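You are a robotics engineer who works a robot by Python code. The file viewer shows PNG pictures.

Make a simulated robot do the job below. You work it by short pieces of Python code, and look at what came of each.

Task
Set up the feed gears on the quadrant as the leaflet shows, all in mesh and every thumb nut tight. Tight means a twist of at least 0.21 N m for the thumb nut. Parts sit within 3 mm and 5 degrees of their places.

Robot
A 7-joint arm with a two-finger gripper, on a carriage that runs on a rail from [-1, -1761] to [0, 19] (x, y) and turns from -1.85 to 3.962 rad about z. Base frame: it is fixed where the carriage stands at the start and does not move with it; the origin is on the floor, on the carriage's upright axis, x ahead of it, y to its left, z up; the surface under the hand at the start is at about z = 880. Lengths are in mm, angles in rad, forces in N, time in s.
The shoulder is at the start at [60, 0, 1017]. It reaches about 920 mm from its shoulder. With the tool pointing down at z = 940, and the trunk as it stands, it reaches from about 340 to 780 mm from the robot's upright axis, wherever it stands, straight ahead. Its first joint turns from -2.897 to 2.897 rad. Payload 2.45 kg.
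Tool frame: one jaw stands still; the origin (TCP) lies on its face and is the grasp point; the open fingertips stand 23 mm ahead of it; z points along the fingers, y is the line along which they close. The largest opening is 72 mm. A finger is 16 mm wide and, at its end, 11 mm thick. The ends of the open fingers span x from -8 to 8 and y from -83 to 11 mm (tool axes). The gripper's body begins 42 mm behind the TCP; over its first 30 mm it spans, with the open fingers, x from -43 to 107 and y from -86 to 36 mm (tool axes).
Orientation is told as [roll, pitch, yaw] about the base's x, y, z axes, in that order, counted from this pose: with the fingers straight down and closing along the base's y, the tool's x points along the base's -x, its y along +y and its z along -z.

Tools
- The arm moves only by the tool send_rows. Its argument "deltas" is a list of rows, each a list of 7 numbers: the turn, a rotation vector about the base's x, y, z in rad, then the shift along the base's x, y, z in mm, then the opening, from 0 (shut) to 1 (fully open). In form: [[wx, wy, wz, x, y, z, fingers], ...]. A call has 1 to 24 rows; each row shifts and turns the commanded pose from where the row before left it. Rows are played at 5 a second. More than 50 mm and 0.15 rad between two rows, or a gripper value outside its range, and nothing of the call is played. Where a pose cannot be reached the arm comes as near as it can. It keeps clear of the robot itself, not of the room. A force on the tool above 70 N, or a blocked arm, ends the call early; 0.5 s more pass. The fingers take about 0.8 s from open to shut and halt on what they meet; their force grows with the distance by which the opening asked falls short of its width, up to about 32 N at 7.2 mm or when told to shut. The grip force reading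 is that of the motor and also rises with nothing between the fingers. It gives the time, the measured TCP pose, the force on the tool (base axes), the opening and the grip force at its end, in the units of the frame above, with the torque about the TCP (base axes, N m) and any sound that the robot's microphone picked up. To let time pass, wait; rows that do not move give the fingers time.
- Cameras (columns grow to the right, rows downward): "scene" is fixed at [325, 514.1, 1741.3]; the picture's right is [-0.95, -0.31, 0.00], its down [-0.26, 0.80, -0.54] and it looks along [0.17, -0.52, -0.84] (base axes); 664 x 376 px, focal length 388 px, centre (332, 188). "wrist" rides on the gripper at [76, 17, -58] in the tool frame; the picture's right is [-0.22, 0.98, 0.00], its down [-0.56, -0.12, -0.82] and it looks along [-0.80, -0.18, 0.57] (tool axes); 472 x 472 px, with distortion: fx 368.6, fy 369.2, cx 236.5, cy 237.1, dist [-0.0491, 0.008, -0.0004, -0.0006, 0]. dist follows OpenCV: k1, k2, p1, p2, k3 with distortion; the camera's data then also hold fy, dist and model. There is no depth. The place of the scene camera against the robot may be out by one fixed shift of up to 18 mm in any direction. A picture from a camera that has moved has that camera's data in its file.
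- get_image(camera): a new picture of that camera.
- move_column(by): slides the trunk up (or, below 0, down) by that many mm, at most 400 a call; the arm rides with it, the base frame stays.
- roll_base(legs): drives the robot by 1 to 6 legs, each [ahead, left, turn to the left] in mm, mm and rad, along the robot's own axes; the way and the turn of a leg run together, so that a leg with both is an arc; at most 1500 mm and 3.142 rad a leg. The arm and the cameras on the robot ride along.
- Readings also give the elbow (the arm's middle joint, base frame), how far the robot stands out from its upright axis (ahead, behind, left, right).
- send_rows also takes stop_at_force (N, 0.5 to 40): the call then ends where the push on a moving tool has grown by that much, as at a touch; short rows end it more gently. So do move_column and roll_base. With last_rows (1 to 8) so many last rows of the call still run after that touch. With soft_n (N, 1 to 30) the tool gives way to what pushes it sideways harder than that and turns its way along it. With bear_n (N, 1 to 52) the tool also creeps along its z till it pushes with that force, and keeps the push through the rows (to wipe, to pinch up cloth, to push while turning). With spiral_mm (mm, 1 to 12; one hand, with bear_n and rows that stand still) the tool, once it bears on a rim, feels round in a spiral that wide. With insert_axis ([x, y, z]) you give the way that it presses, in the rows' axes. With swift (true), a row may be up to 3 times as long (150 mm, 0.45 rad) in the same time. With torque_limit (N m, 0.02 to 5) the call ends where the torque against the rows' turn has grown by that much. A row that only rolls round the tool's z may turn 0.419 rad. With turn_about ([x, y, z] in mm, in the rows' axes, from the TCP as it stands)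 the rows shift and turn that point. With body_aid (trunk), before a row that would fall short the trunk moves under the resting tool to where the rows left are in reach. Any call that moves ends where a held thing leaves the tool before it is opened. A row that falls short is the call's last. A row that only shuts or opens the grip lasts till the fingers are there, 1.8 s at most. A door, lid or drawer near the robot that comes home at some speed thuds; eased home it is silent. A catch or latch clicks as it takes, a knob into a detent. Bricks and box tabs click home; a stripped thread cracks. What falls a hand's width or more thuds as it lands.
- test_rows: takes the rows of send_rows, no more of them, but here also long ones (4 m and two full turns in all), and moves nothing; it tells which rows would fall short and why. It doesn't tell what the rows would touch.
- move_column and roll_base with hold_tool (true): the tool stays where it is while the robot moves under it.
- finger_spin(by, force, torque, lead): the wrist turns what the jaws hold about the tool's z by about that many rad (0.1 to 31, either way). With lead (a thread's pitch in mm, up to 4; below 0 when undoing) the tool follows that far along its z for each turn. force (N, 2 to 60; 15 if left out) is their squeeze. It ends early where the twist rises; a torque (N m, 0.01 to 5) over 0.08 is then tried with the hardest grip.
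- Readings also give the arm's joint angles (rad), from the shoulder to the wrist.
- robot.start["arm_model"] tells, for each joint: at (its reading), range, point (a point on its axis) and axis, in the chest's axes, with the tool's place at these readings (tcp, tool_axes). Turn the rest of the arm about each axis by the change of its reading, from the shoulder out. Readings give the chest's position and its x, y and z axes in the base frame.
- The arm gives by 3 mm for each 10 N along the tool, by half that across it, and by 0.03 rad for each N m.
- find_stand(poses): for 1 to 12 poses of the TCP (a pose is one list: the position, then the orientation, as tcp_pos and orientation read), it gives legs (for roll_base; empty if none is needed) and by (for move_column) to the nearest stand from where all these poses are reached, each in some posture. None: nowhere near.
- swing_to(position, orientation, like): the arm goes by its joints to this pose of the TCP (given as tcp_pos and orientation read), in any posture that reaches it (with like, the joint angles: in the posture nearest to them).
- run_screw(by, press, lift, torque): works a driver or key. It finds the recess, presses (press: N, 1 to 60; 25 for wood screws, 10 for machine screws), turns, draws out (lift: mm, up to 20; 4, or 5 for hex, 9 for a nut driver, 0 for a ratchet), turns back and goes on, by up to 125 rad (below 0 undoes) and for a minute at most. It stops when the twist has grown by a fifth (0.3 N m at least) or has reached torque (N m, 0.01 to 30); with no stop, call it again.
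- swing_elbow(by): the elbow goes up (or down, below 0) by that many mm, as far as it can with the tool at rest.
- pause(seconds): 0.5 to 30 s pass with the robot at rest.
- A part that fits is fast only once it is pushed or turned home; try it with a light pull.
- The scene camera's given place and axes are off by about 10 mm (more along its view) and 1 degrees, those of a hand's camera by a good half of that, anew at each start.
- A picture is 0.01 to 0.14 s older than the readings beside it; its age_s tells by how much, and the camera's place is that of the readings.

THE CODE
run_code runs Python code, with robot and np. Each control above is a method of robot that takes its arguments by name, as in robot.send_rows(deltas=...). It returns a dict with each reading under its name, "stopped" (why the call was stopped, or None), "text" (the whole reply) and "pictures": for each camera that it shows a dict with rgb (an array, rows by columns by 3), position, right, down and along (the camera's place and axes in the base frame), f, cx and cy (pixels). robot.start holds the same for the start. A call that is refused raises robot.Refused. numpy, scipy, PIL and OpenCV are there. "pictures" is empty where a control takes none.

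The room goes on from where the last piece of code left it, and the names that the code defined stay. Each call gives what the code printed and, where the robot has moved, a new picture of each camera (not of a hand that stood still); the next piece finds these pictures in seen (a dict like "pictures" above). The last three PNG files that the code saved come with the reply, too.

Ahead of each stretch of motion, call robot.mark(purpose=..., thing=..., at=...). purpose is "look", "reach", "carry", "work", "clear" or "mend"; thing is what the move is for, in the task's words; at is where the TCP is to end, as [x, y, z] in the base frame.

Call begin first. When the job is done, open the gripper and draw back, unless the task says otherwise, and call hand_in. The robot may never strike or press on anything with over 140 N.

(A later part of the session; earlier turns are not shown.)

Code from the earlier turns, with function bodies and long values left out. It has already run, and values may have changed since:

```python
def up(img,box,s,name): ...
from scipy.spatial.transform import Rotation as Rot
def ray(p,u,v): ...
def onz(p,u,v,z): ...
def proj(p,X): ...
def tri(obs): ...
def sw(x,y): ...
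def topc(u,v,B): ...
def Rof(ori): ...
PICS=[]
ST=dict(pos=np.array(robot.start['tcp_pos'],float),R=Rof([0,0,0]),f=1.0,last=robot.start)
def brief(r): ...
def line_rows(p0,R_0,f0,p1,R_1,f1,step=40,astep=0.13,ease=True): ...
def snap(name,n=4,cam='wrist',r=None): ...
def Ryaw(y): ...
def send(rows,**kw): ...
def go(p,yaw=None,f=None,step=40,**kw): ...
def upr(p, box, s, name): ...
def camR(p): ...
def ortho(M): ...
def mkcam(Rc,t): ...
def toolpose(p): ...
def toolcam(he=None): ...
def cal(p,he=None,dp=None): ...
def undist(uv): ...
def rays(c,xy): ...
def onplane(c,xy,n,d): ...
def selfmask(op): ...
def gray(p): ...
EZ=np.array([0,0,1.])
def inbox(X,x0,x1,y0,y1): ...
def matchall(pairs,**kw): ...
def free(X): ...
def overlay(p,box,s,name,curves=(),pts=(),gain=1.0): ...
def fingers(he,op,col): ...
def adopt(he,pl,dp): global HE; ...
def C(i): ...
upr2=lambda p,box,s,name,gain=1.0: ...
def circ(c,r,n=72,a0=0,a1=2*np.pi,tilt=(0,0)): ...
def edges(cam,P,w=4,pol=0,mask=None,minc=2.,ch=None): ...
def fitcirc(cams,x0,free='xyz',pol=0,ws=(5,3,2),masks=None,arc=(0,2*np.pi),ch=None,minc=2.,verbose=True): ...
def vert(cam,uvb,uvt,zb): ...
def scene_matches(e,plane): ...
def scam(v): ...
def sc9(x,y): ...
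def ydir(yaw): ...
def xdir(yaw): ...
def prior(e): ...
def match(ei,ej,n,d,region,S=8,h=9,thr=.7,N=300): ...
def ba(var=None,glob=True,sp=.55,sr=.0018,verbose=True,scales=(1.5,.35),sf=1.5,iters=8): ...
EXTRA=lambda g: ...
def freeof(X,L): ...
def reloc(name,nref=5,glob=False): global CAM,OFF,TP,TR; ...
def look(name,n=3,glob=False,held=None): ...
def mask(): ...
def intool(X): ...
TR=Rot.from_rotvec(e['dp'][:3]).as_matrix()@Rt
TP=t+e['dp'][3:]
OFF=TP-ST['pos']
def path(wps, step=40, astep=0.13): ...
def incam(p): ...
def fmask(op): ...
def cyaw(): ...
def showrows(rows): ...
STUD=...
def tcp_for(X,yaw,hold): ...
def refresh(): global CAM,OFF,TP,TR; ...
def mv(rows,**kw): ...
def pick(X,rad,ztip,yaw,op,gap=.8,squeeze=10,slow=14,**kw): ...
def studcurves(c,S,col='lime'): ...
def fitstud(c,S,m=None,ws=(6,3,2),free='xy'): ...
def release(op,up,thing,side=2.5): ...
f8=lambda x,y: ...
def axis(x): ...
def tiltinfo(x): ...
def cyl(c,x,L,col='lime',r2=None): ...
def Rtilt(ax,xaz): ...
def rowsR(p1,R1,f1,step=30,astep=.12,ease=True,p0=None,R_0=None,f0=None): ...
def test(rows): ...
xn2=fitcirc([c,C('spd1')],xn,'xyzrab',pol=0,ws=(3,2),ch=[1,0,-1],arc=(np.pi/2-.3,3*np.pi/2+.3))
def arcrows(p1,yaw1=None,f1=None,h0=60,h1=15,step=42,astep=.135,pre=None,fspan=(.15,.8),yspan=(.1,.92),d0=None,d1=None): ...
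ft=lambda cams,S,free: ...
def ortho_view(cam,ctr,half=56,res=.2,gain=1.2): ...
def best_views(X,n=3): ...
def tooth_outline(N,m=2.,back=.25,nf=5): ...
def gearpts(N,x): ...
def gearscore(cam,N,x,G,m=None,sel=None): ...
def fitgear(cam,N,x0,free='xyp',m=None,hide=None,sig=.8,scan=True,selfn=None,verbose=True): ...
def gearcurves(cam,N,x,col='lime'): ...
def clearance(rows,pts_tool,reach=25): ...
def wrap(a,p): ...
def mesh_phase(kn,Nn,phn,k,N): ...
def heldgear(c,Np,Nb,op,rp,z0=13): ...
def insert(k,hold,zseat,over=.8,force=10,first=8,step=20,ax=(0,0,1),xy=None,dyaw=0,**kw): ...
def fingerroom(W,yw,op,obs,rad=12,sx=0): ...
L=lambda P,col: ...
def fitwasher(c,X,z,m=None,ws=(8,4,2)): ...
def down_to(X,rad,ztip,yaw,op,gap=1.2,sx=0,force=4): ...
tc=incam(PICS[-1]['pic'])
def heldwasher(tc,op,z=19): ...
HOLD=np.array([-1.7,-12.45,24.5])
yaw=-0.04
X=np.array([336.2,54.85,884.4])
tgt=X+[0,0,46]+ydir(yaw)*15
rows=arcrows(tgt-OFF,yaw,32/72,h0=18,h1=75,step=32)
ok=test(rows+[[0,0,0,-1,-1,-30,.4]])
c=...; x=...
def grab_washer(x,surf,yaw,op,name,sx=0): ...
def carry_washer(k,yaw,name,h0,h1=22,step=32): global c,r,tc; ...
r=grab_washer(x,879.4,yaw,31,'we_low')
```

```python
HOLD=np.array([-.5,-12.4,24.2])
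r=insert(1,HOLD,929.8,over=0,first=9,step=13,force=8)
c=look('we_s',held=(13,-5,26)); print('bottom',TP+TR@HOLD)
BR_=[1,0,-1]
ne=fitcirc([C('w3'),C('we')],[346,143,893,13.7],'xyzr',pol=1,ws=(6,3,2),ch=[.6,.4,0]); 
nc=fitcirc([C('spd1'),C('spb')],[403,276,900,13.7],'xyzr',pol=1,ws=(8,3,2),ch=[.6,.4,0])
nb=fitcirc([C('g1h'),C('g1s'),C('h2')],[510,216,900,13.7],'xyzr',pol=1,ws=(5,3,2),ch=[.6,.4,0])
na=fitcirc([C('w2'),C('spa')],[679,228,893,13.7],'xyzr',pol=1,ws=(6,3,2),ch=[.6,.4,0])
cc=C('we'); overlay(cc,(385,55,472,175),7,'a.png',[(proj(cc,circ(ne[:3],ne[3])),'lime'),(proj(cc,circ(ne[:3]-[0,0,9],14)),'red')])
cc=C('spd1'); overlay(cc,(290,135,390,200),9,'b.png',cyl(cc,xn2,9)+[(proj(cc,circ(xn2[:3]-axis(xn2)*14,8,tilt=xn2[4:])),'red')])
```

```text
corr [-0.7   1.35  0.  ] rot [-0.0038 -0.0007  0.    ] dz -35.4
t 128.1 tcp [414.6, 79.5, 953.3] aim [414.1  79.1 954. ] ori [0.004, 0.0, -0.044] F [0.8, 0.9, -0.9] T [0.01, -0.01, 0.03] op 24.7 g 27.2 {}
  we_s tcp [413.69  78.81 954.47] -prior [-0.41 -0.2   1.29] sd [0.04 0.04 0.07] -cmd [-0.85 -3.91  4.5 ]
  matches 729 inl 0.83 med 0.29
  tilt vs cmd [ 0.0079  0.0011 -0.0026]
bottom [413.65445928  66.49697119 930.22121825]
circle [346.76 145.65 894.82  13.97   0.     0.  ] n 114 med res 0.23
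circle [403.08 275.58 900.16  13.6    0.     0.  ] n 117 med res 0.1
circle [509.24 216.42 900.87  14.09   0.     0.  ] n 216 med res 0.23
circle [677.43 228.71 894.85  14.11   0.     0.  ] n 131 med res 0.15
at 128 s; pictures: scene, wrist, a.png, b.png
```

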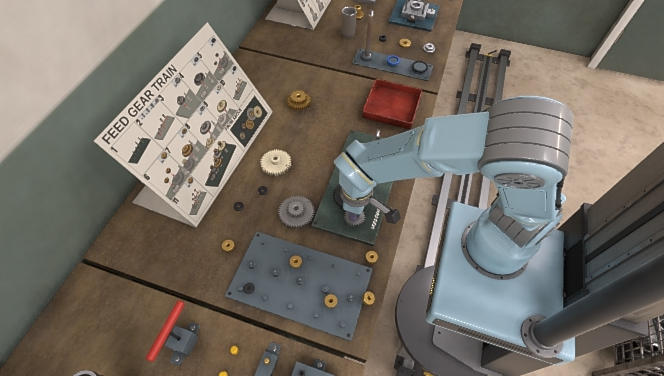

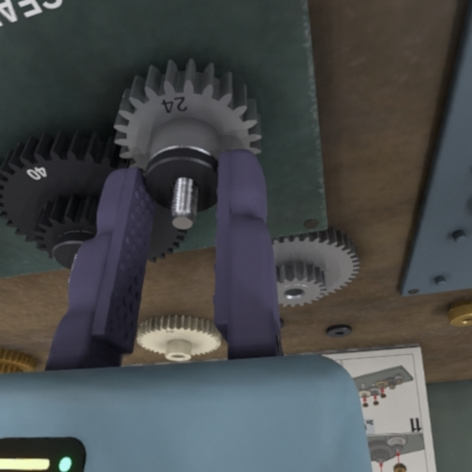

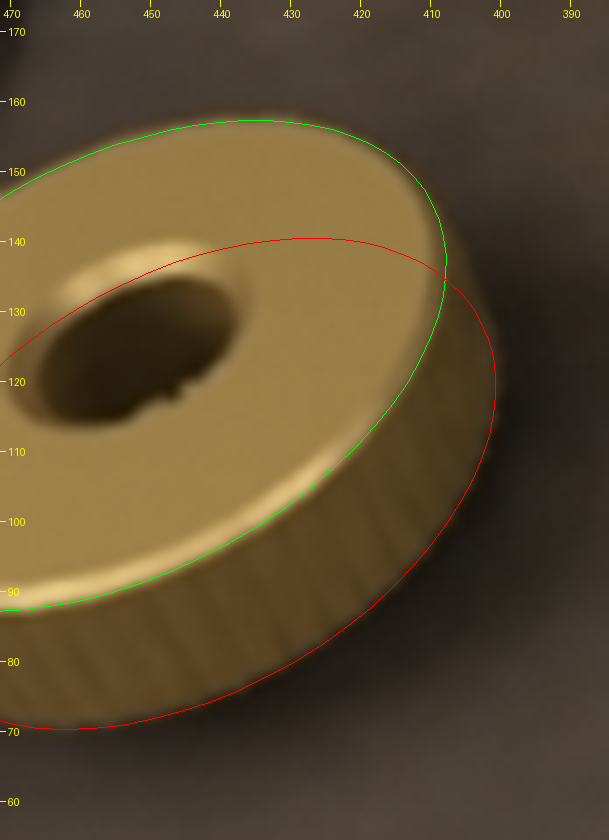

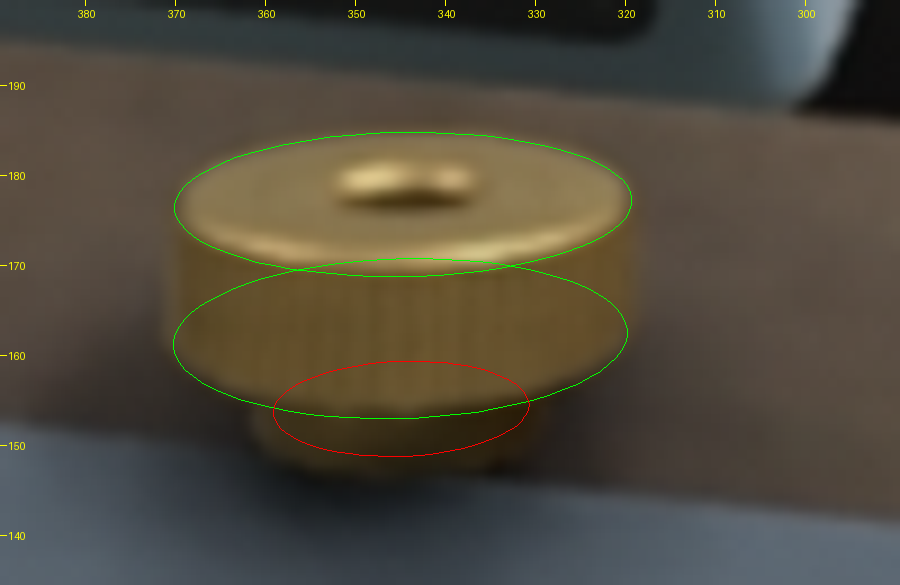

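```python
release(35,30,'washer')
yaw=0.8
X=ne[:3].copy(); tgt=X+[0,0,46]+ydir(yaw)*17
robot.mark(purpose='reach',thing='thumb nut',at=(X+[0,0,15]+ydir(yaw)*15).tolist())
rows=arcrows(tgt-OFF,yaw,36/72,h0=18,h1=60,step=32,yspan=(.05,.9)); showrows(rows)
assert test(rows+[[0,0,0,0,0,-34,.4]])
assert clearance(rows,[[0,6,23],[0,-36,23],[0,-50,23]],reach=16)>4
r=mv(rows); print(r['joint angles'])
c=look('ne')
NCH=[.6,.4,0]
def fitnut(c,X,m=None,ws=(8,4,2)):
    x=fitcirc([c],[*X[:3],13.95],'xy',pol=1,masks=[m],ws=ws,ch=NCH); x2=fitcirc([c],x,'xyzab',pol=1,masks=[m],ws=(2,2),ch=NCH); print(tiltinfo(x2)); return x,x2
x,x2=fitnut(c,X,mask()); print(intool(x[:3]))
overlay(c,(100,60,280,220),5,'a.png',cyl(c,x,9),gain=1.1)
```

```text
t 129.6 tcp [414.4, 83.4, 984.3] aim [413.8  81.3 984.5] ori [0.004, -0.001, -0.044] F [0.0, -0.2, 0.9] T [0.02, 0.02, -0.02] op 34.8 g 0.1 {}
[[407.0, 88.0, 992.0], [394.0, 100.0, 994.0], [381.0, 113.0, 993.0], [368.0, 125.0, 990.0], [356.0, 137.0, 983.0], [345.0, 147.0, 973.0], [337.0, 155.0, 959.0], [335.0, 157.0, 945.0], [335.0, 157.0, 941.0]]
every row is in reach
clearance over studs {1: 21}
t 131.9 tcp [334.1, 158.6, 940.9] aim [334.6 157.5 940.8] ori [0.005, -0.004, 0.797] F [-0.2, 0.8, -0.8] T [0.03, -0.02, 0.0] op 35.5 g 0.3 {}
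[-1.157, 0.344, -0.742, 2.436, 0.36, 0.581, -0.956]
  ne tcp [334.43 158.82 939.84] -prior [0.38 0.08 0.14] sd [0.08 0.1  0.09] -cmd [-0.98 -2.58  3.52]
  matches 157 inl 0.88 med 0.42
  tilt vs cmd [ 0.0081  0.0005 -0.0016]
circle [346.8  145.68 894.82  13.95   0.     0.  ] n 72 med res 0.18
circle [346.92 145.7  894.67  13.95   0.01  -0.01] n 72 med res 0.1
tilt 0.8 deg toward az -116.5
[  1.02617368 -18.29419489  44.90671133]
at 132 s; pictures: scene, wrist, a.png
```

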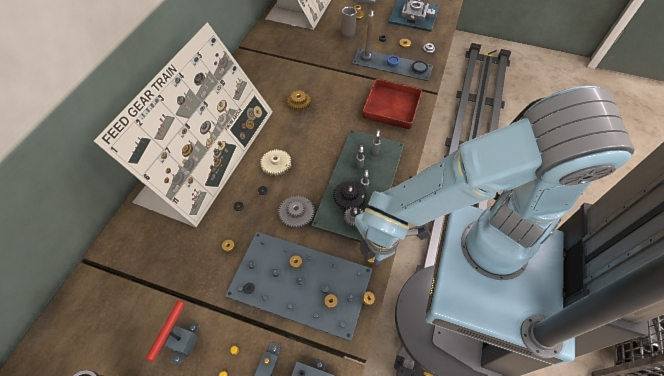

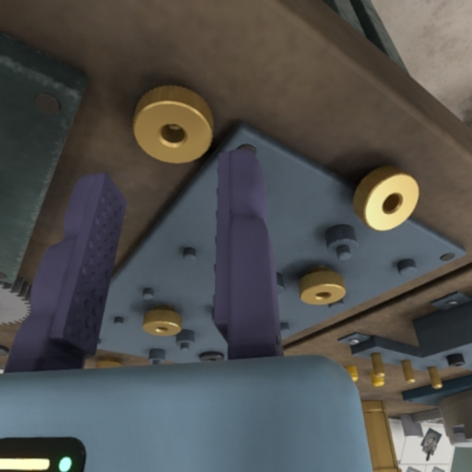

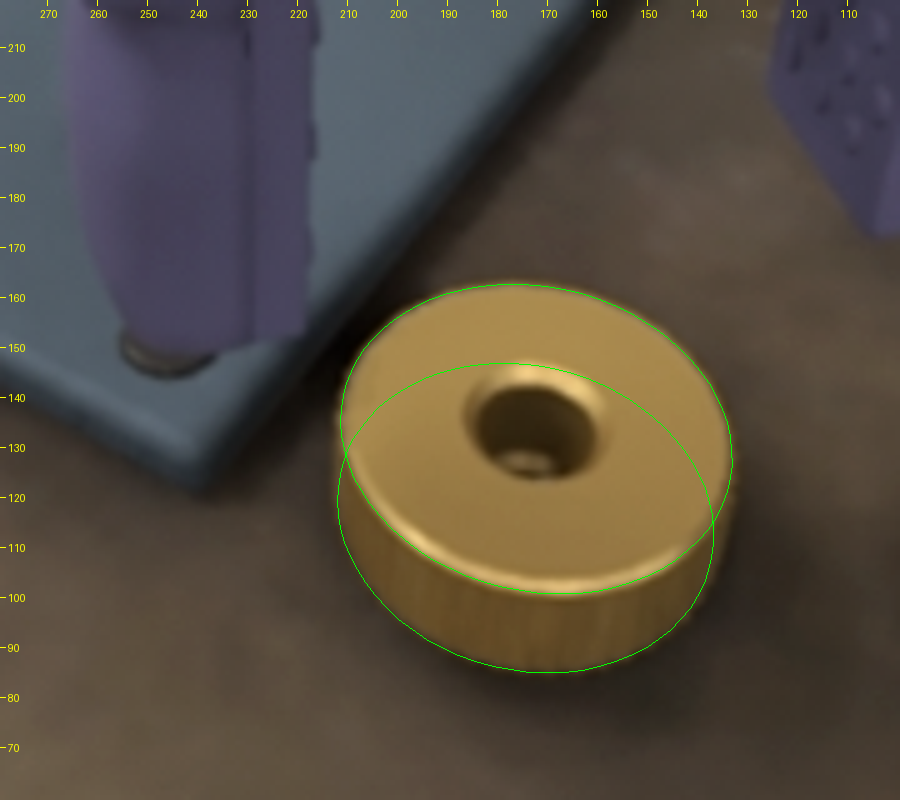

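```python
r=down_to(x,14.5,887.0,yaw,35.5,gap=.8)
assert not r['stopped']
r=mv([[0,0,0,0,0,0,19/72]]); assert 25<r['opening']<30
def heldnut(tc,op,z=15.5):
    m=fmask(op); a=fitcirc([tc],[0,-14,z,13.95],'xy',pol=1,masks=[m],ws=(8,4,2),ch=NCH); a=fitcirc([tc],a,'xyz',pol=1,masks=[m],ws=(2,2),ch=NCH)
    b=fitcirc([tc],a,'xyzab',pol=1,masks=[m],ws=(2,2),ch=NCH); print(tiltinfo(b)); return a,b
def carry_nut(k,yaw,name,h0,h1=22,step=32,pre=None,**kw):
    global c,tc,r
    HOLD=np.array([0,-14,31.]); tgt=tcp_for(STUD[k]+[0,0,15],yaw,HOLD)
    robot.mark(purpose='carry',thing='thumb nut',at=tcp_for(STUD[k]-[0,0,2],yaw,HOLD).tolist())
    rows=arcrows(tgt-OFF,yaw,h0=h0,h1=h1,step=step,pre=pre or [(ST['pos']+[0,0,10],None)],**kw); showrows(rows); assert test(rows)
    assert clearance(rows,[[0,6,23],[0,-14,31],[0,-34,23]],reach=24)>5
    r=mv(rows); print(r['joint angles'])
    c=look(name,held=(15,13,33)); tc=incam(PICS[-1]['pic'])
    a,b=heldnut(tc,r['opening'])
    overlay(c,(110,50,270,240),5,'a.png',[(proj(tc,circ(a[:3],13.95)),'cyan'),(proj(tc,circ(a[:3]+[0,0,9],14.3)),'cyan'),(proj(tc,circ(a[:3]+[0,0,15.4],9)),'red')]+studcurves(c,STUD[k])[:1]+[(proj(c,circ(STUD[k]-[0,0,14.9],13)),'lime')],gain=1.2)
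    return a,b
a,b=carry_nut(1,yaw,'ne_h',h0=120,h1=25)
```

```text
t 133.8 tcp [336.0, 156.5, 911.2] aim [335.8 156.3 910. ] ori [-0.002, 0.0, 0.798] F [-1.4, -0.5, 0.3] T [-0.02, 0.0, -0.01] op 35.5 g 0.2 {}
t 134.5 tcp [336.1, 156.4, 911.3] aim [335.8 156.3 910. ] ori [-0.002, 0.0, 0.798] F [-1.0, -0.1, 0.0] T [0.0, -0.02, 0.0] op 26.9 g 26.1 {}
[[336.0, 156.0, 920.0], [336.0, 156.0, 935.0], [340.0, 152.0, 963.0], [347.0, 143.0, 988.0], [361.0, 127.0, 1006.0], [378.0, 107.0, 1014.0], [396.0, 86.0, 1009.0], [403.0, 77.0, 999.0], [404.0, 76.0, 995.0]]
every row is in reach
clearance over studs {1: 15}
t 136.8 tcp [404.7, 76.8, 996.5] aim [404.1  76.4 995. ] ori [-0.002, 0.0, 0.798] F [0.2, -0.1, -0.2] T [0.03, 0.01, 0.01] op 26.9 g 25.9 {}
[-0.976, 0.3, -0.887, 2.26, 0.134, 0.836, -1.176]
  ne_h tcp [404.5   75.69 996.37] -prior [-0.26 -1.01  0.28] sd [0.1  0.14 0.24] -cmd [-0.53 -3.29  4.89]
  matches 271 inl 0.73 med 0.37
  tilt vs cmd [-0.0015 -0.0015 -0.0015]
circle [  0.26 -12.83  15.5   13.95   0.     0.  ] n 50 med res 0.16
circle [  0.04 -12.92  15.73  13.95   0.     0.  ] n 48 med res 0.14
circle [ -2.02 -13.92  17.74  13.95   0.01  -0.03] n 50 med res 0.12
tilt 1.8 deg toward az -169.6
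at 137 s; pictures: scene, wrist, a.png
```

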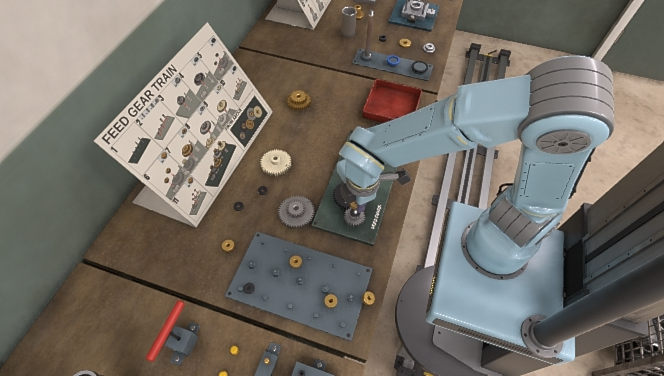

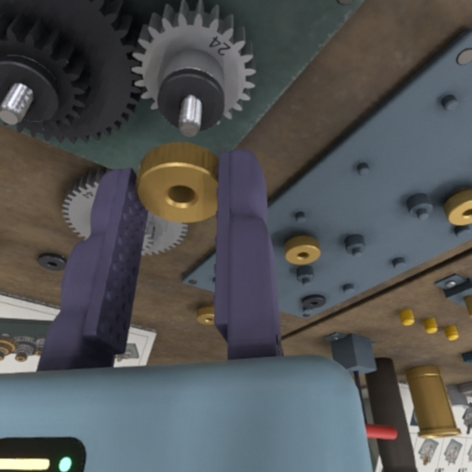

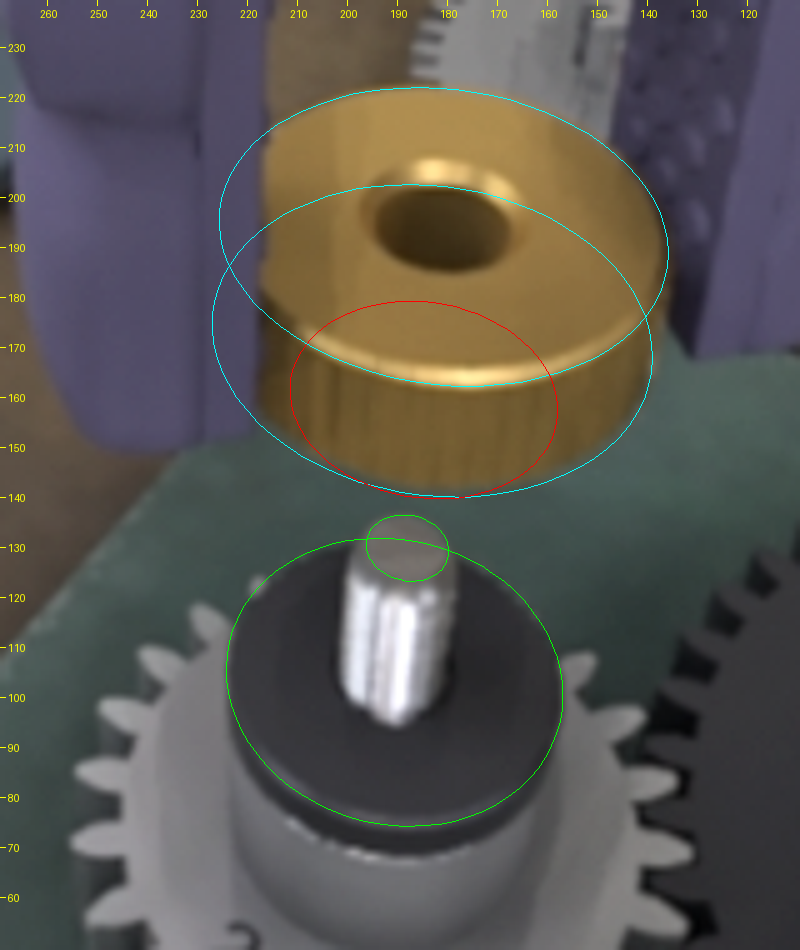

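```python
def set_nut(k,hold,ax=(0,0,1),depth=6,force=4):
    a=TR@(np.array(ax,float)/np.linalg.norm(ax)); w=np.cross(a,-EZ); dR=Rot.from_rotvec(w).as_matrix()
    part=TP+dR@TR@hold; d=np.r_[STUD[k][:2]-part[:2],0]; h=part[2]-STUD[k][2]; print('corr',d.round(2),'rot',w.round(4),'gap',round(h,1))
    rows=[[*w,*(d-[0,0,h*.5]),ST['f']],[0,0,0,0,0,-(h*.5-2),ST['f']]]+[[0,0,0,0,0,-1.6,ST['f']]]*int(np.ceil((depth+2)/1.6))
    return mv(rows,stop_at_force=force)
HOLD=np.array([-.9,-13.3,31.8])
r=set_nut(1,HOLD,ax=(-.01,0,1))
c=look('ne_t',held=(15,13,33)); print('bottom',TP+TR@HOLD)
a,b=heldnut(incam(PICS[-1]['pic']),r['opening'])
overlay(c,(110,70,270,240),5,'a.png',gain=1.2)
```

```text
corr [-0.33 -0.18  0.  ] rot [-0.0056  0.0085  0.    ] gap 15.6
t 138.8 tcp [403.5, 76.0, 975.0] aim [404.2  75.5 974.8] ori [0.001, 0.01, 0.799] F [0.3, -0.1, -1.1] T [-0.04, -0.02, 0.02] op 26.9 g 26.2 {}
  ne_t tcp [403.9   76.35 974.27] -prior [ 0.33  0.09 -0.03] sd [0.06 0.08 0.14] -cmd [-0.8  -2.45  4.35]
  matches 547 inl 0.61 med 0.56
  tilt vs cmd [ 0.0008 -0.0012 -0.0015]
bottom [413.82144177  67.56332366 942.43439736]
circle [  0.25 -12.84  15.5   13.95   0.     0.  ] n 52 med res 0.15
circle [  0.22 -12.86  15.53  13.95   0.     0.  ] n 51 med res 0.15
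circle [ -1.8  -13.83  17.5   13.95   0.01  -0.03] n 54 med res 0.11
tilt 1.7 deg toward az -164.3
at 139 s; pictures: scene, wrist, a.png
```

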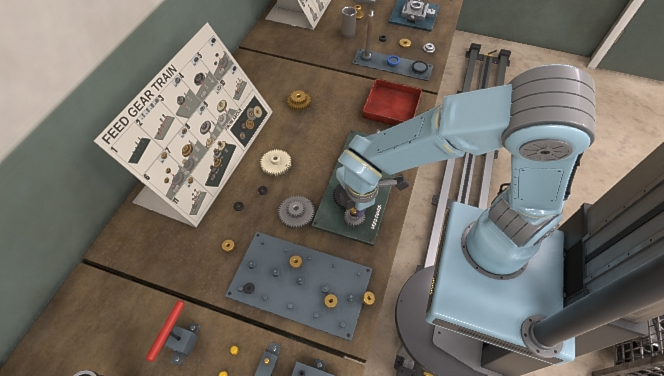

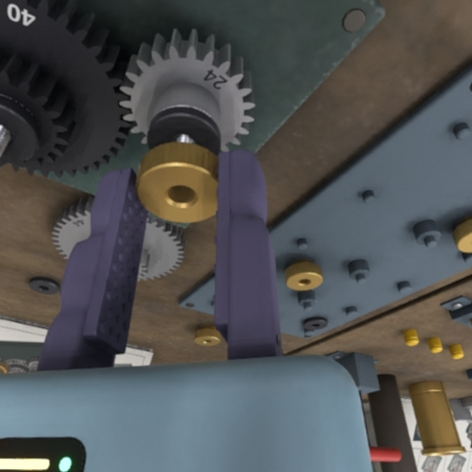

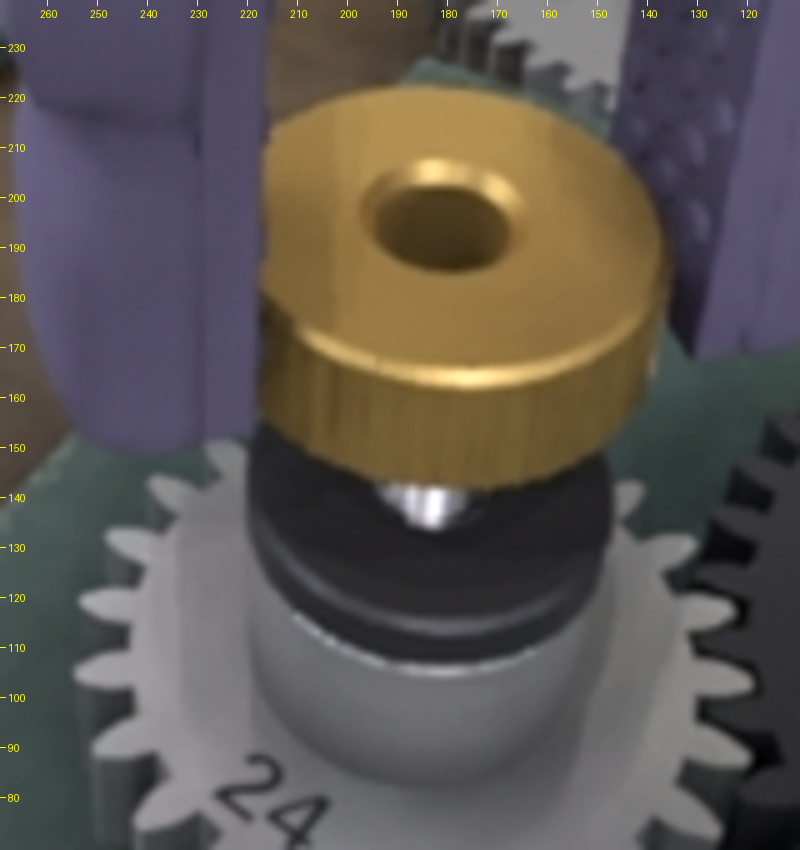

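```python
r=mv([[0,0,0,0,0,-1.5,ST['f']]]*6,stop_at_force=4)
c=look('ne_t2',held=(15,13,33)); print('bottom',TP+TR@HOLD)
a,b=heldnut(incam(PICS[-1]['pic']),r['opening'])
overlay(c,(110,70,270,240),5,'a.png',gain=1.2)
```

```text
STOPPED: stopped in row 3: the force on the tool changed by as much as was asked; the commanded pose now lies on the row's line, as far along as the tool got
t 140.0 tcp [404.8, 76.7, 972.1] aim [404.8  76.7 972.1] ori [0.003, 0.01, 0.799] F [0.4, 0.1, -0.4] T [0.03, 0.01, 0.05] op 26.9 g 25.5 {}
  ne_t2 tcp [404.12  75.37 971.94] -prior [-0.59 -0.77 -0.04] sd [0.04 0.04 0.05] -cmd [-1.48 -3.78  4.19]
  matches 794 inl 0.73 med 0.45
  tilt vs cmd [ 0.0035  0.0004 -0.0018]
bottom [413.98960016  66.66586385 940.06946858]
circle [  0.5  -12.71  15.5   13.95   0.     0.  ] n 51 med res 0.16
circle [  0.53 -12.7   15.47  13.95   0.     0.  ] n 52 med res 0.16
circle [ -2.18 -13.99  18.12  13.95   0.01  -0.04] n 54 med res 0.13
tilt 2.2 deg toward az -165.1
at 140 s; pictures: scene, wrist, a.png
```

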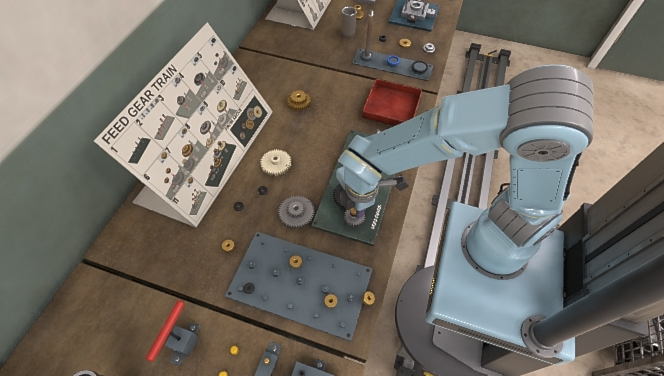

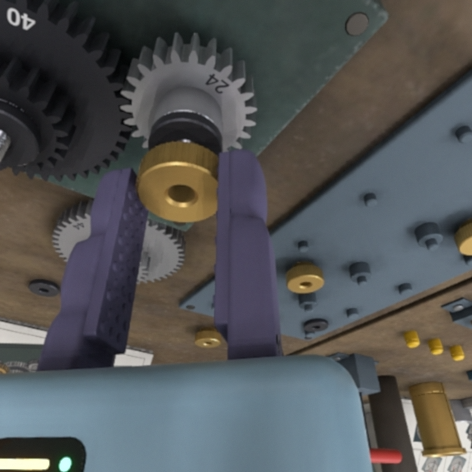

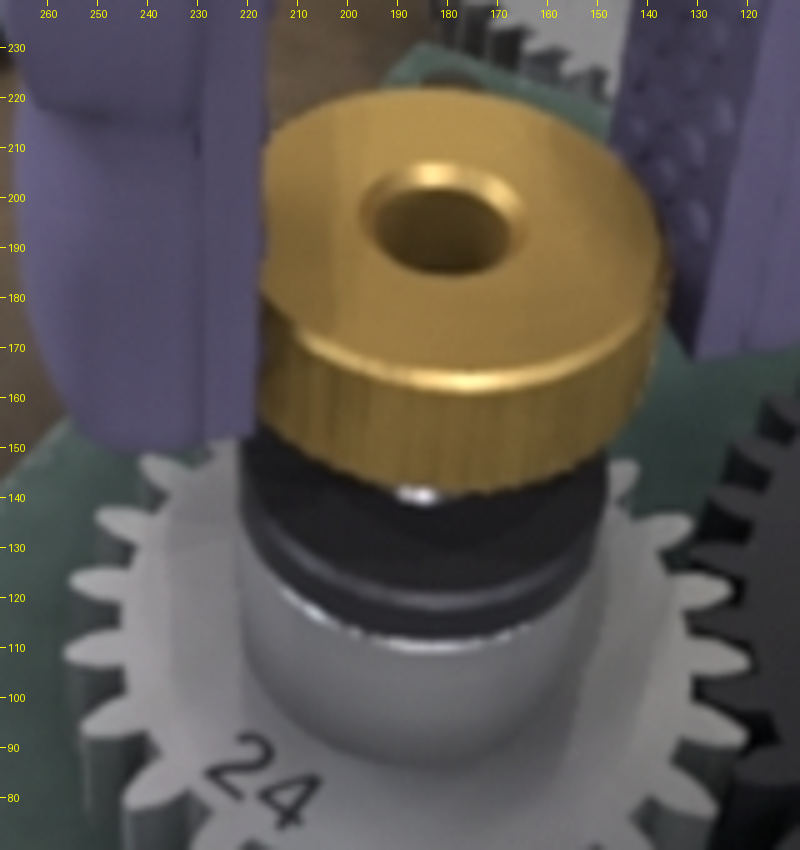

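```python
robot.mark(purpose='work',thing='thumb nut',at=(TP-[0,0,5.5]).tolist())
def spin(by,**kw):
    r=robot.finger_spin(by=by,**kw); ST['last']=r; ST['pos']=np.array(r['tcp_pos'])-OFF; ST['R']=Rof(r['orientation']); ST['f']=r['opening']/72
    print(r['text']); return r
r=spin(6.3,force=15,torque=.3,lead=1.25)
c=look('n1a')
def nutz(c,k,z,m=None):
    x=fitcirc([c],[*STUD[k][:2],z,13.95],'z',pol=1,masks=[m],ws=(8,4,2),ch=NCH); x2=fitcirc([c],x,'xyzab',pol=1,masks=[m],ws=(2,2),ch=NCH); print('top above tip',(x[2]-STUD[k][2]).round(2),tiltinfo(x2),'in tool',intool(x[:3]).round(2)); return x
x=nutz(c,1,954.5,fmask(r['opening']))
overlay(c,(100,70,270,240),5,'a.png',[(proj(c,circ(x[:3],13.95)),'lime')],gain=1.2)
```

```text
clock: 166.3
tcp_pos: [428.7, 86.0, 969.6]
orientation: [-0.007, 0.015, -1.674]
contact_force: [0.0, -0.6, -0.4]
mean force: [0.53, 1.0, -0.06]
ft_torque: [0.03, 0.01, 0.01]
opening: 0.0
grasp_force: 22.0
joint angles: [-1.194, 0.724, -1.347, 2.217, 0.602, 1.148, 0.648]
elbow: [197.0, 241.5, 1315.4]
trunk travel left (down, up): [-500.0, 90.0]
robot x, y, heading: [-4.3, 2.0, -0.001]
stands out: [492.0, 228.0, 325.0, 1971.0]
chest position: [-0.9, 0.0, 1017.9]
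chest axes: [[1.0, 0.0, 0.0], [0.0, 1.0, 0.0], [0.0, 0.0, 1.0]]
fingers rolled: 3.351
strokes: 4
stopped: the grip shut on nothing
  n1a tcp [427.73  85.57 969.16] -prior [-0.8   0.34 -0.37] sd [0.05 0.03 0.05] -cmd [-2.45 -4.21  3.75]
  matches 486 inl 0.81 med 0.34
  tilt vs cmd [-0.0002 -0.0019  0.0007]
numpy/_core/fromnumeric.py:3860: RuntimeWarning: Mean of empty slice.
  return _methods._mean(a, axis=axis, dtype=dtype,
numpy/_core/_methods.py:144: RuntimeWarning: invalid value encountered in scalar divide
  ret = ret.dtype.type(ret / rcount)
circle [414.1   66.65 948.67  13.95   0.     0.  ] n 0 med res nan
circle [414.1   66.65 948.67  13.95   0.     0.  ] n 0 med res nan
top above tip -0.33 tilt 0.0 deg toward az 0.0 in tool [-20.52 -11.52  20.24]
at 166 s; pictures: scene, wrist, a.png
```

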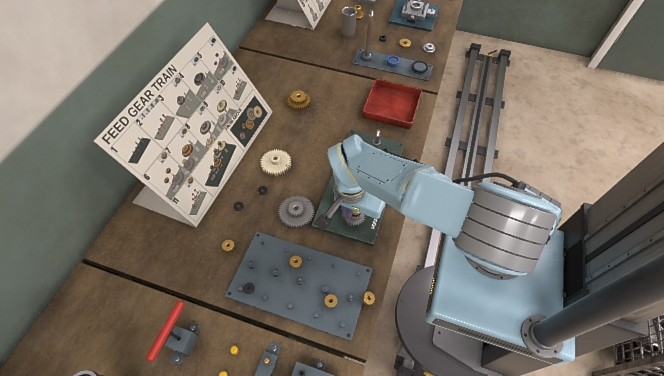

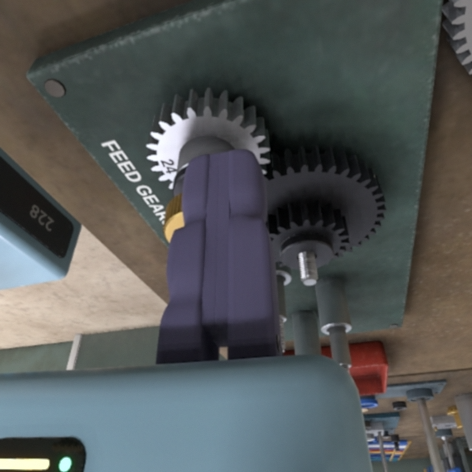

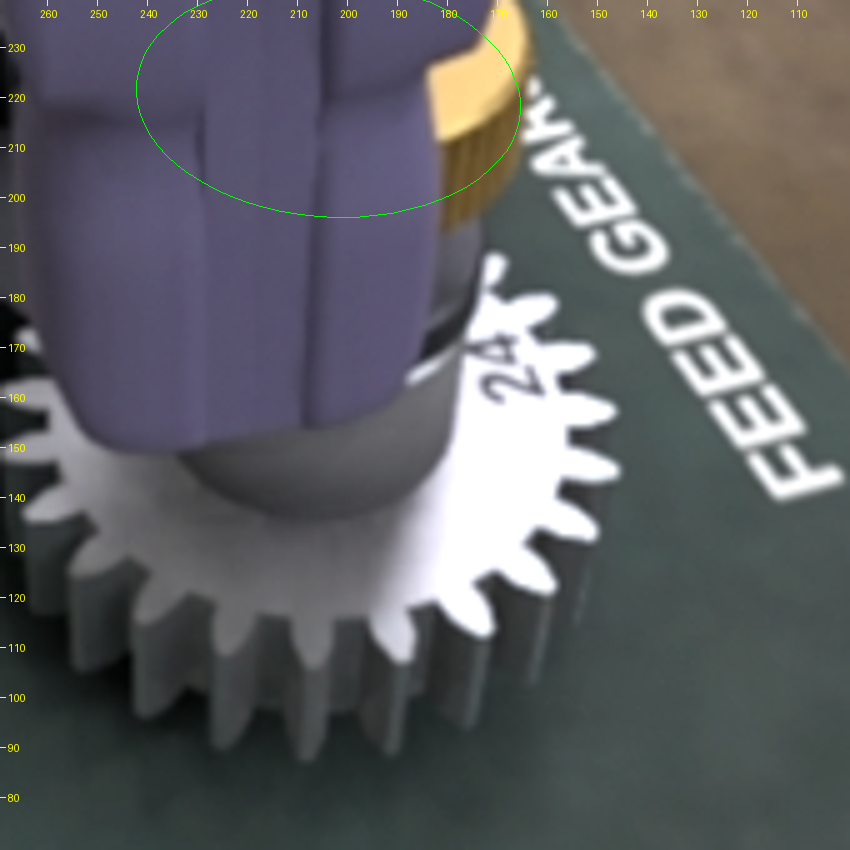

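```python
robot.mark(purpose='mend',thing='thumb nut',at=[STUD[1][0]-17.5,STUD[1][1],970.5])
ST['R']=TR.copy()
def pose_rows(poses,k):
    # poses: (yaw, axis x in tool, axis y in tool, tcp z, opening mm)
    rows=[];p,R=ST['pos'].copy(),ST['R']
    for yw,ax,ay,z,op in poses:
        R1=Ryaw(yw); q=np.r_[STUD[k][:2]-(R1@[ax,ay,0])[:2],z]-OFF
        rows.append([*Rot.from_matrix(R1@R.T).as_rotvec(),*(q-p),op/72]); p,R=q,R1
    return rows
y0=cyaw()
r=mv(pose_rows([(y0,-25,-13,970,0),(y0,-26,-17,970.5,20),(y0,-26,-18.5,970.5,37),(y0,-26,-18.5,970.5,37)],1))
assert r['opening']>35
r=mv(pose_rows([(y0+.14*i,-26*(1-i/4),-18.5,970.5,37) for i in range(1,5)],1),stop_at_force=6)
c=look('n1b')
x=nutz(c,1,955,fmask(r['opening']))
fitgear(c,24,[*STUD[1][:2],914.7],'xyp',m=mask(),hide=([*STUD[1][:2],955],15))
overlay(c,(80,70,270,240),5,'a.png',[(proj(c,circ(x[:3],13.95)),'lime')],gain=1.2)
```

```text
t 167.2 tcp [434.7, 89.7, 970.2] aim [435.2  90.6 970.5] ori [-0.005, 0.0, -1.672] F [0.9, -0.1, 0.1] T [-0.01, 0.05, 0.03] op 36.9 g 0.2 {}
t 168.5 tcp [431.1, 75.0, 971.2] aim [430.7  74.8 970.5] ori [-0.004, -0.003, -1.113] F [0.0, 0.1, 0.7] T [0.02, 0.0, -0.01] op 36.9 g 0.0 {}
  n1b tcp [430.67  74.62 970.06] -prior [-0.74 -0.03 -0.35] sd [0.07 0.06 0.05] -cmd [-2.48 -4.4   3.31]
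  matches 420 inl 0.81 med 0.32
  tilt vs cmd [-0.0003  0.0032  0.0006]
circle [414.1   66.65 954.23  13.95   0.     0.  ] n 63 med res 0.39
circle [414.01  66.5  954.11  13.95  -0.02  -0.01] n 67 med res 0.12
top above tip 5.23 tilt 1.0 deg toward az 111.0 in tool [  0.16 -18.34  15.88]
gear 24 [413.967  66.002 914.7     0.177   0.      0.   ] phase/pitch 0.677 score 0.447 n 190 scan 0.094..0.335
at 169 s; pictures: scene, wrist, a.png
```

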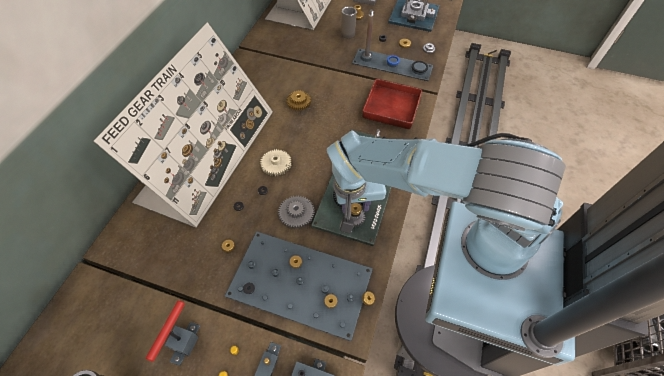

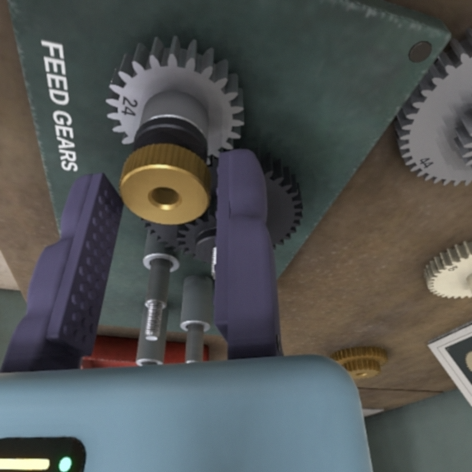

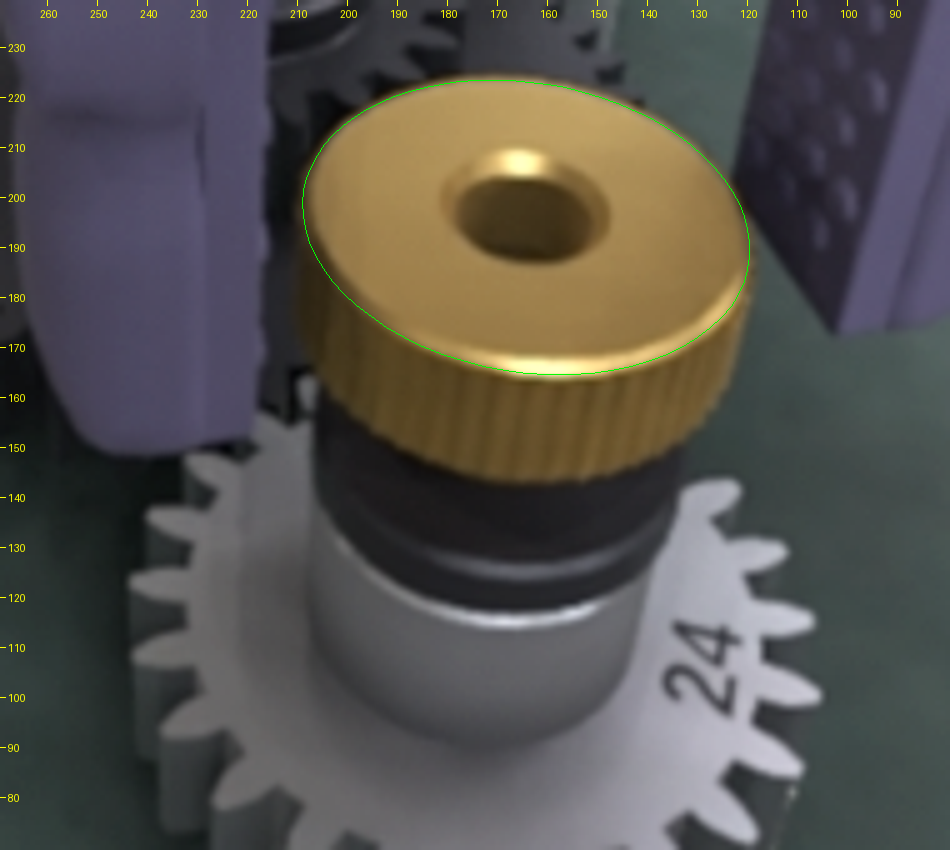

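```python
YAW=cyaw()
def roll(ang,dz,op,ay,step=.41,ease=True,**kw):
    global YAW
    n=int(np.ceil(abs(ang)/step)); wt=np.ones(n)
    if ease and n>2: wt=np.r_[.5,np.ones(n-1),.5]
    wt=wt/wt.sum(); zt=-ST['R'][:,2]
    rows=[[float(v) for v in(*(zt*ang*a),0,0,dz*a,op/72)] for a in wt]
    ta=ST['R']@np.array([0,ay,0.]); piv=ST['pos']+ta
    r=robot.send_rows(deltas=rows,turn_about=[float(v) for v in ta],**kw); ST['last']=r; ST['f']=op/72
    if r['stopped']:
        print('STOPPED:',r['stopped']); da=wrap(r['orientation'][2]-YAW-ang/2,2*np.pi)+ang/2
    else: da=ang
    YAW+=da; ST['R']=Rot.from_rotvec(zt*da).as_matrix()@ST['R']; ST['pos']=piv+[0,0,dz*da/ang]-ST['R']@np.array([0,ay,0.])
    F=np.array(r.get('mean force',r['contact_force'])); tq=r['ft_torque'][2]+np.cross(-(ST['R']@np.array([0,ay,0.]))/1000,r['contact_force'])[2]
    print('t',r['clock'],'yaw %.2f'%YAW,'tcp',r['tcp_pos'],'aim',(ST['pos']+OFF).round(1),'F',r['contact_force'],'T',r['ft_torque'],'axis torque %.3f'%tq,'op',r['opening'],'g',r['grasp_force'],'j7',r['joint angles'][6],'elbow',r['elbow'])
    extra=[l for l in r['text'].split('\n') if 'sound' in l or 'heard' in l or 'click' in l or 'crack' in l]
    if extra: print(extra)
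    return r
robot.mark(purpose='work',thing='thumb nut',at=(TP-[0,0,4]).tolist())
ang=1.5-YAW
assert test([[0,0,ang,0,0,0,.5],[0,0,-4.4,0,0,0,.5]])
r=roll(ang,0,37,-18.4)
c=look('n1c'); x=nutz(c,1,954.2,fmask(r['opening']))
```

```text
every row is in reach
Traceback (most recent call last):
  File "code66", line 23, in <module>
    r=roll(ang,0,37,-18.4)
  File "code66", line 10, in roll
    r=robot.send_rows(deltas=rows,turn_about=[float(v) for v in ta],**kw); ST['last']=r; ST['f']=op/72
Refused: row 1 steps farther than a row can; nothing moved
at 169 s; pictures: scene, wrist
```

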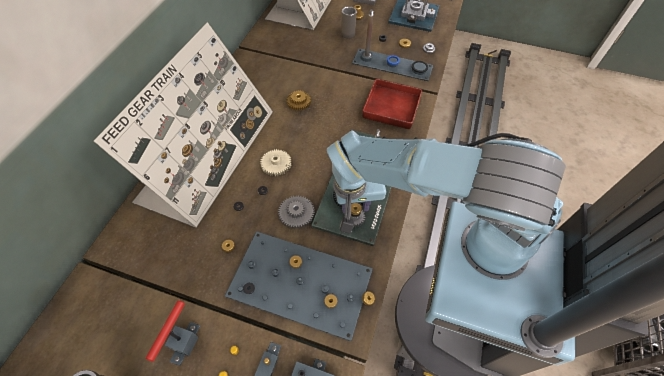

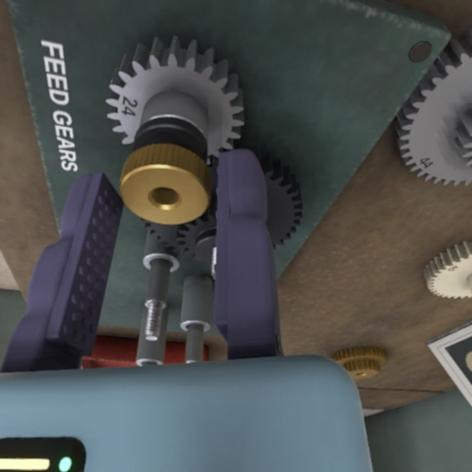

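```python
r=roll(ang,0,37,-18.4,step=.28,swift=True)
c=look('n1c'); x=nutz(c,1,954.2,fmask(r['opening']))
```

```text
t 171.1 yaw 1.50 tcp [395.2, 69.6, 970.0] aim [395.8  67.8 970.1] F [-0.2, -0.4, 0.8] T [0.02, 0.03, 0.0] axis torque 0.008 op 36.9 g 0.0 j7 -1.712 elbow [183.5, 62.9, 1400.4]
  n1c tcp [395.95  69.08 970.21] -prior [ 0.41 -0.47  0.18] sd [0.12 0.15 0.26] -cmd [-2.33 -3.12  3.46]
  matches 183 inl 0.65 med 0.63
  tilt vs cmd [ 0.0038  0.0011 -0.0019]
circle [414.1   66.65 954.23  13.95   0.     0.  ] n 61 med res 0.28
circle [414.85  67.87 953.07  13.95   0.03  -0.  ] n 68 med res 0.14
top above tip 5.23 tilt 1.7 deg toward az -98.5 in tool [  1.17 -18.3   15.95]
at 171 s; pictures: scene, wrist
```

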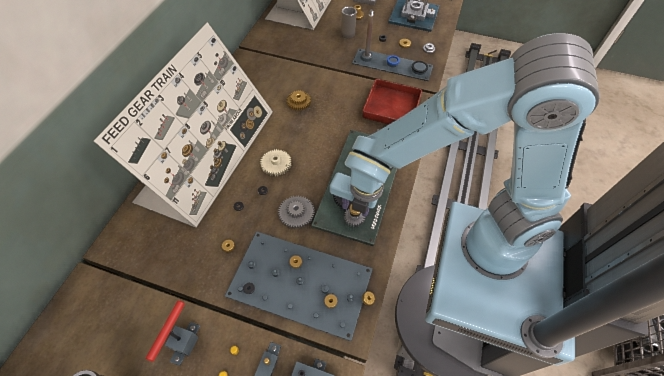

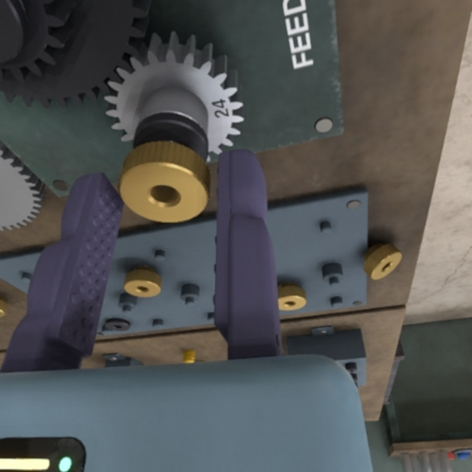

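```python
OFF=np.array([-2.4,-3.7,3.4])
def grip_nut(k,z,op=24):
    rows=pose_rows([(YAW,0,-15.2,z,31),(YAW,0,-13.7,z,op)],k)+[[0,0,0,0,0,0,op/72]]
    return mv(rows)
def open_nut(k,z):
    return mv([[0,0,0,0,0,0,33/72]]+pose_rows([(YAW,0,-18,z,36)],k))
z=954.2+15.9
r=grip_nut(1,z)
r=roll(-4.4,-.875,24,-13.7,step=.2,swift=True,torque_limit=.25)
c=look('n1d',held=(15,13,33)); x=nutz(c,1,953.4,fmask(r['opening']))
overlay(c,(80,70,270,240),5,'a.png',[(proj(c,circ(x[:3],13.95)),'lime')],gain=1.2)
```

```text
t 171.9 tcp [400.1, 68.1, 969.6] aim [400.4  67.6 970.1] ori [-0.003, -0.005, 1.501] F [4.1, 0.6, 1.0] T [0.0, -0.03, 0.0] op 27.0 g 12.4 {}
t 176.9 yaw -2.90 tcp [417.0, 53.6, 970.4] aim [417.4  53.3 969.2] F [-1.3, -0.9, -0.1] T [0.01, 0.06, 0.04] axis torque 0.020 op 27.0 g 12.5 j7 1.459 elbow [224.3, 301.3, 1239.4]
  n1d tcp [416.96  53.73 970.37] -prior [0.54 0.16 0.54] sd [0.13 0.15 0.2 ] -cmd [-2.82 -3.32  4.54]
  matches 103 inl 0.76 med 0.54
  tilt vs cmd [ 0.0017 -0.0013  0.0006]
circle [414.1   66.65 953.65  13.95   0.     0.  ] n 37 med res 0.33
circle [412.49  66.93 951.96  13.95   0.01   0.04] n 42 med res 0.08
top above tip 4.65 tilt 2.3 deg toward az -19.8 in tool [  0.3  -13.21  16.74]
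at 177 s; pictures: scene, wrist, a.png
```

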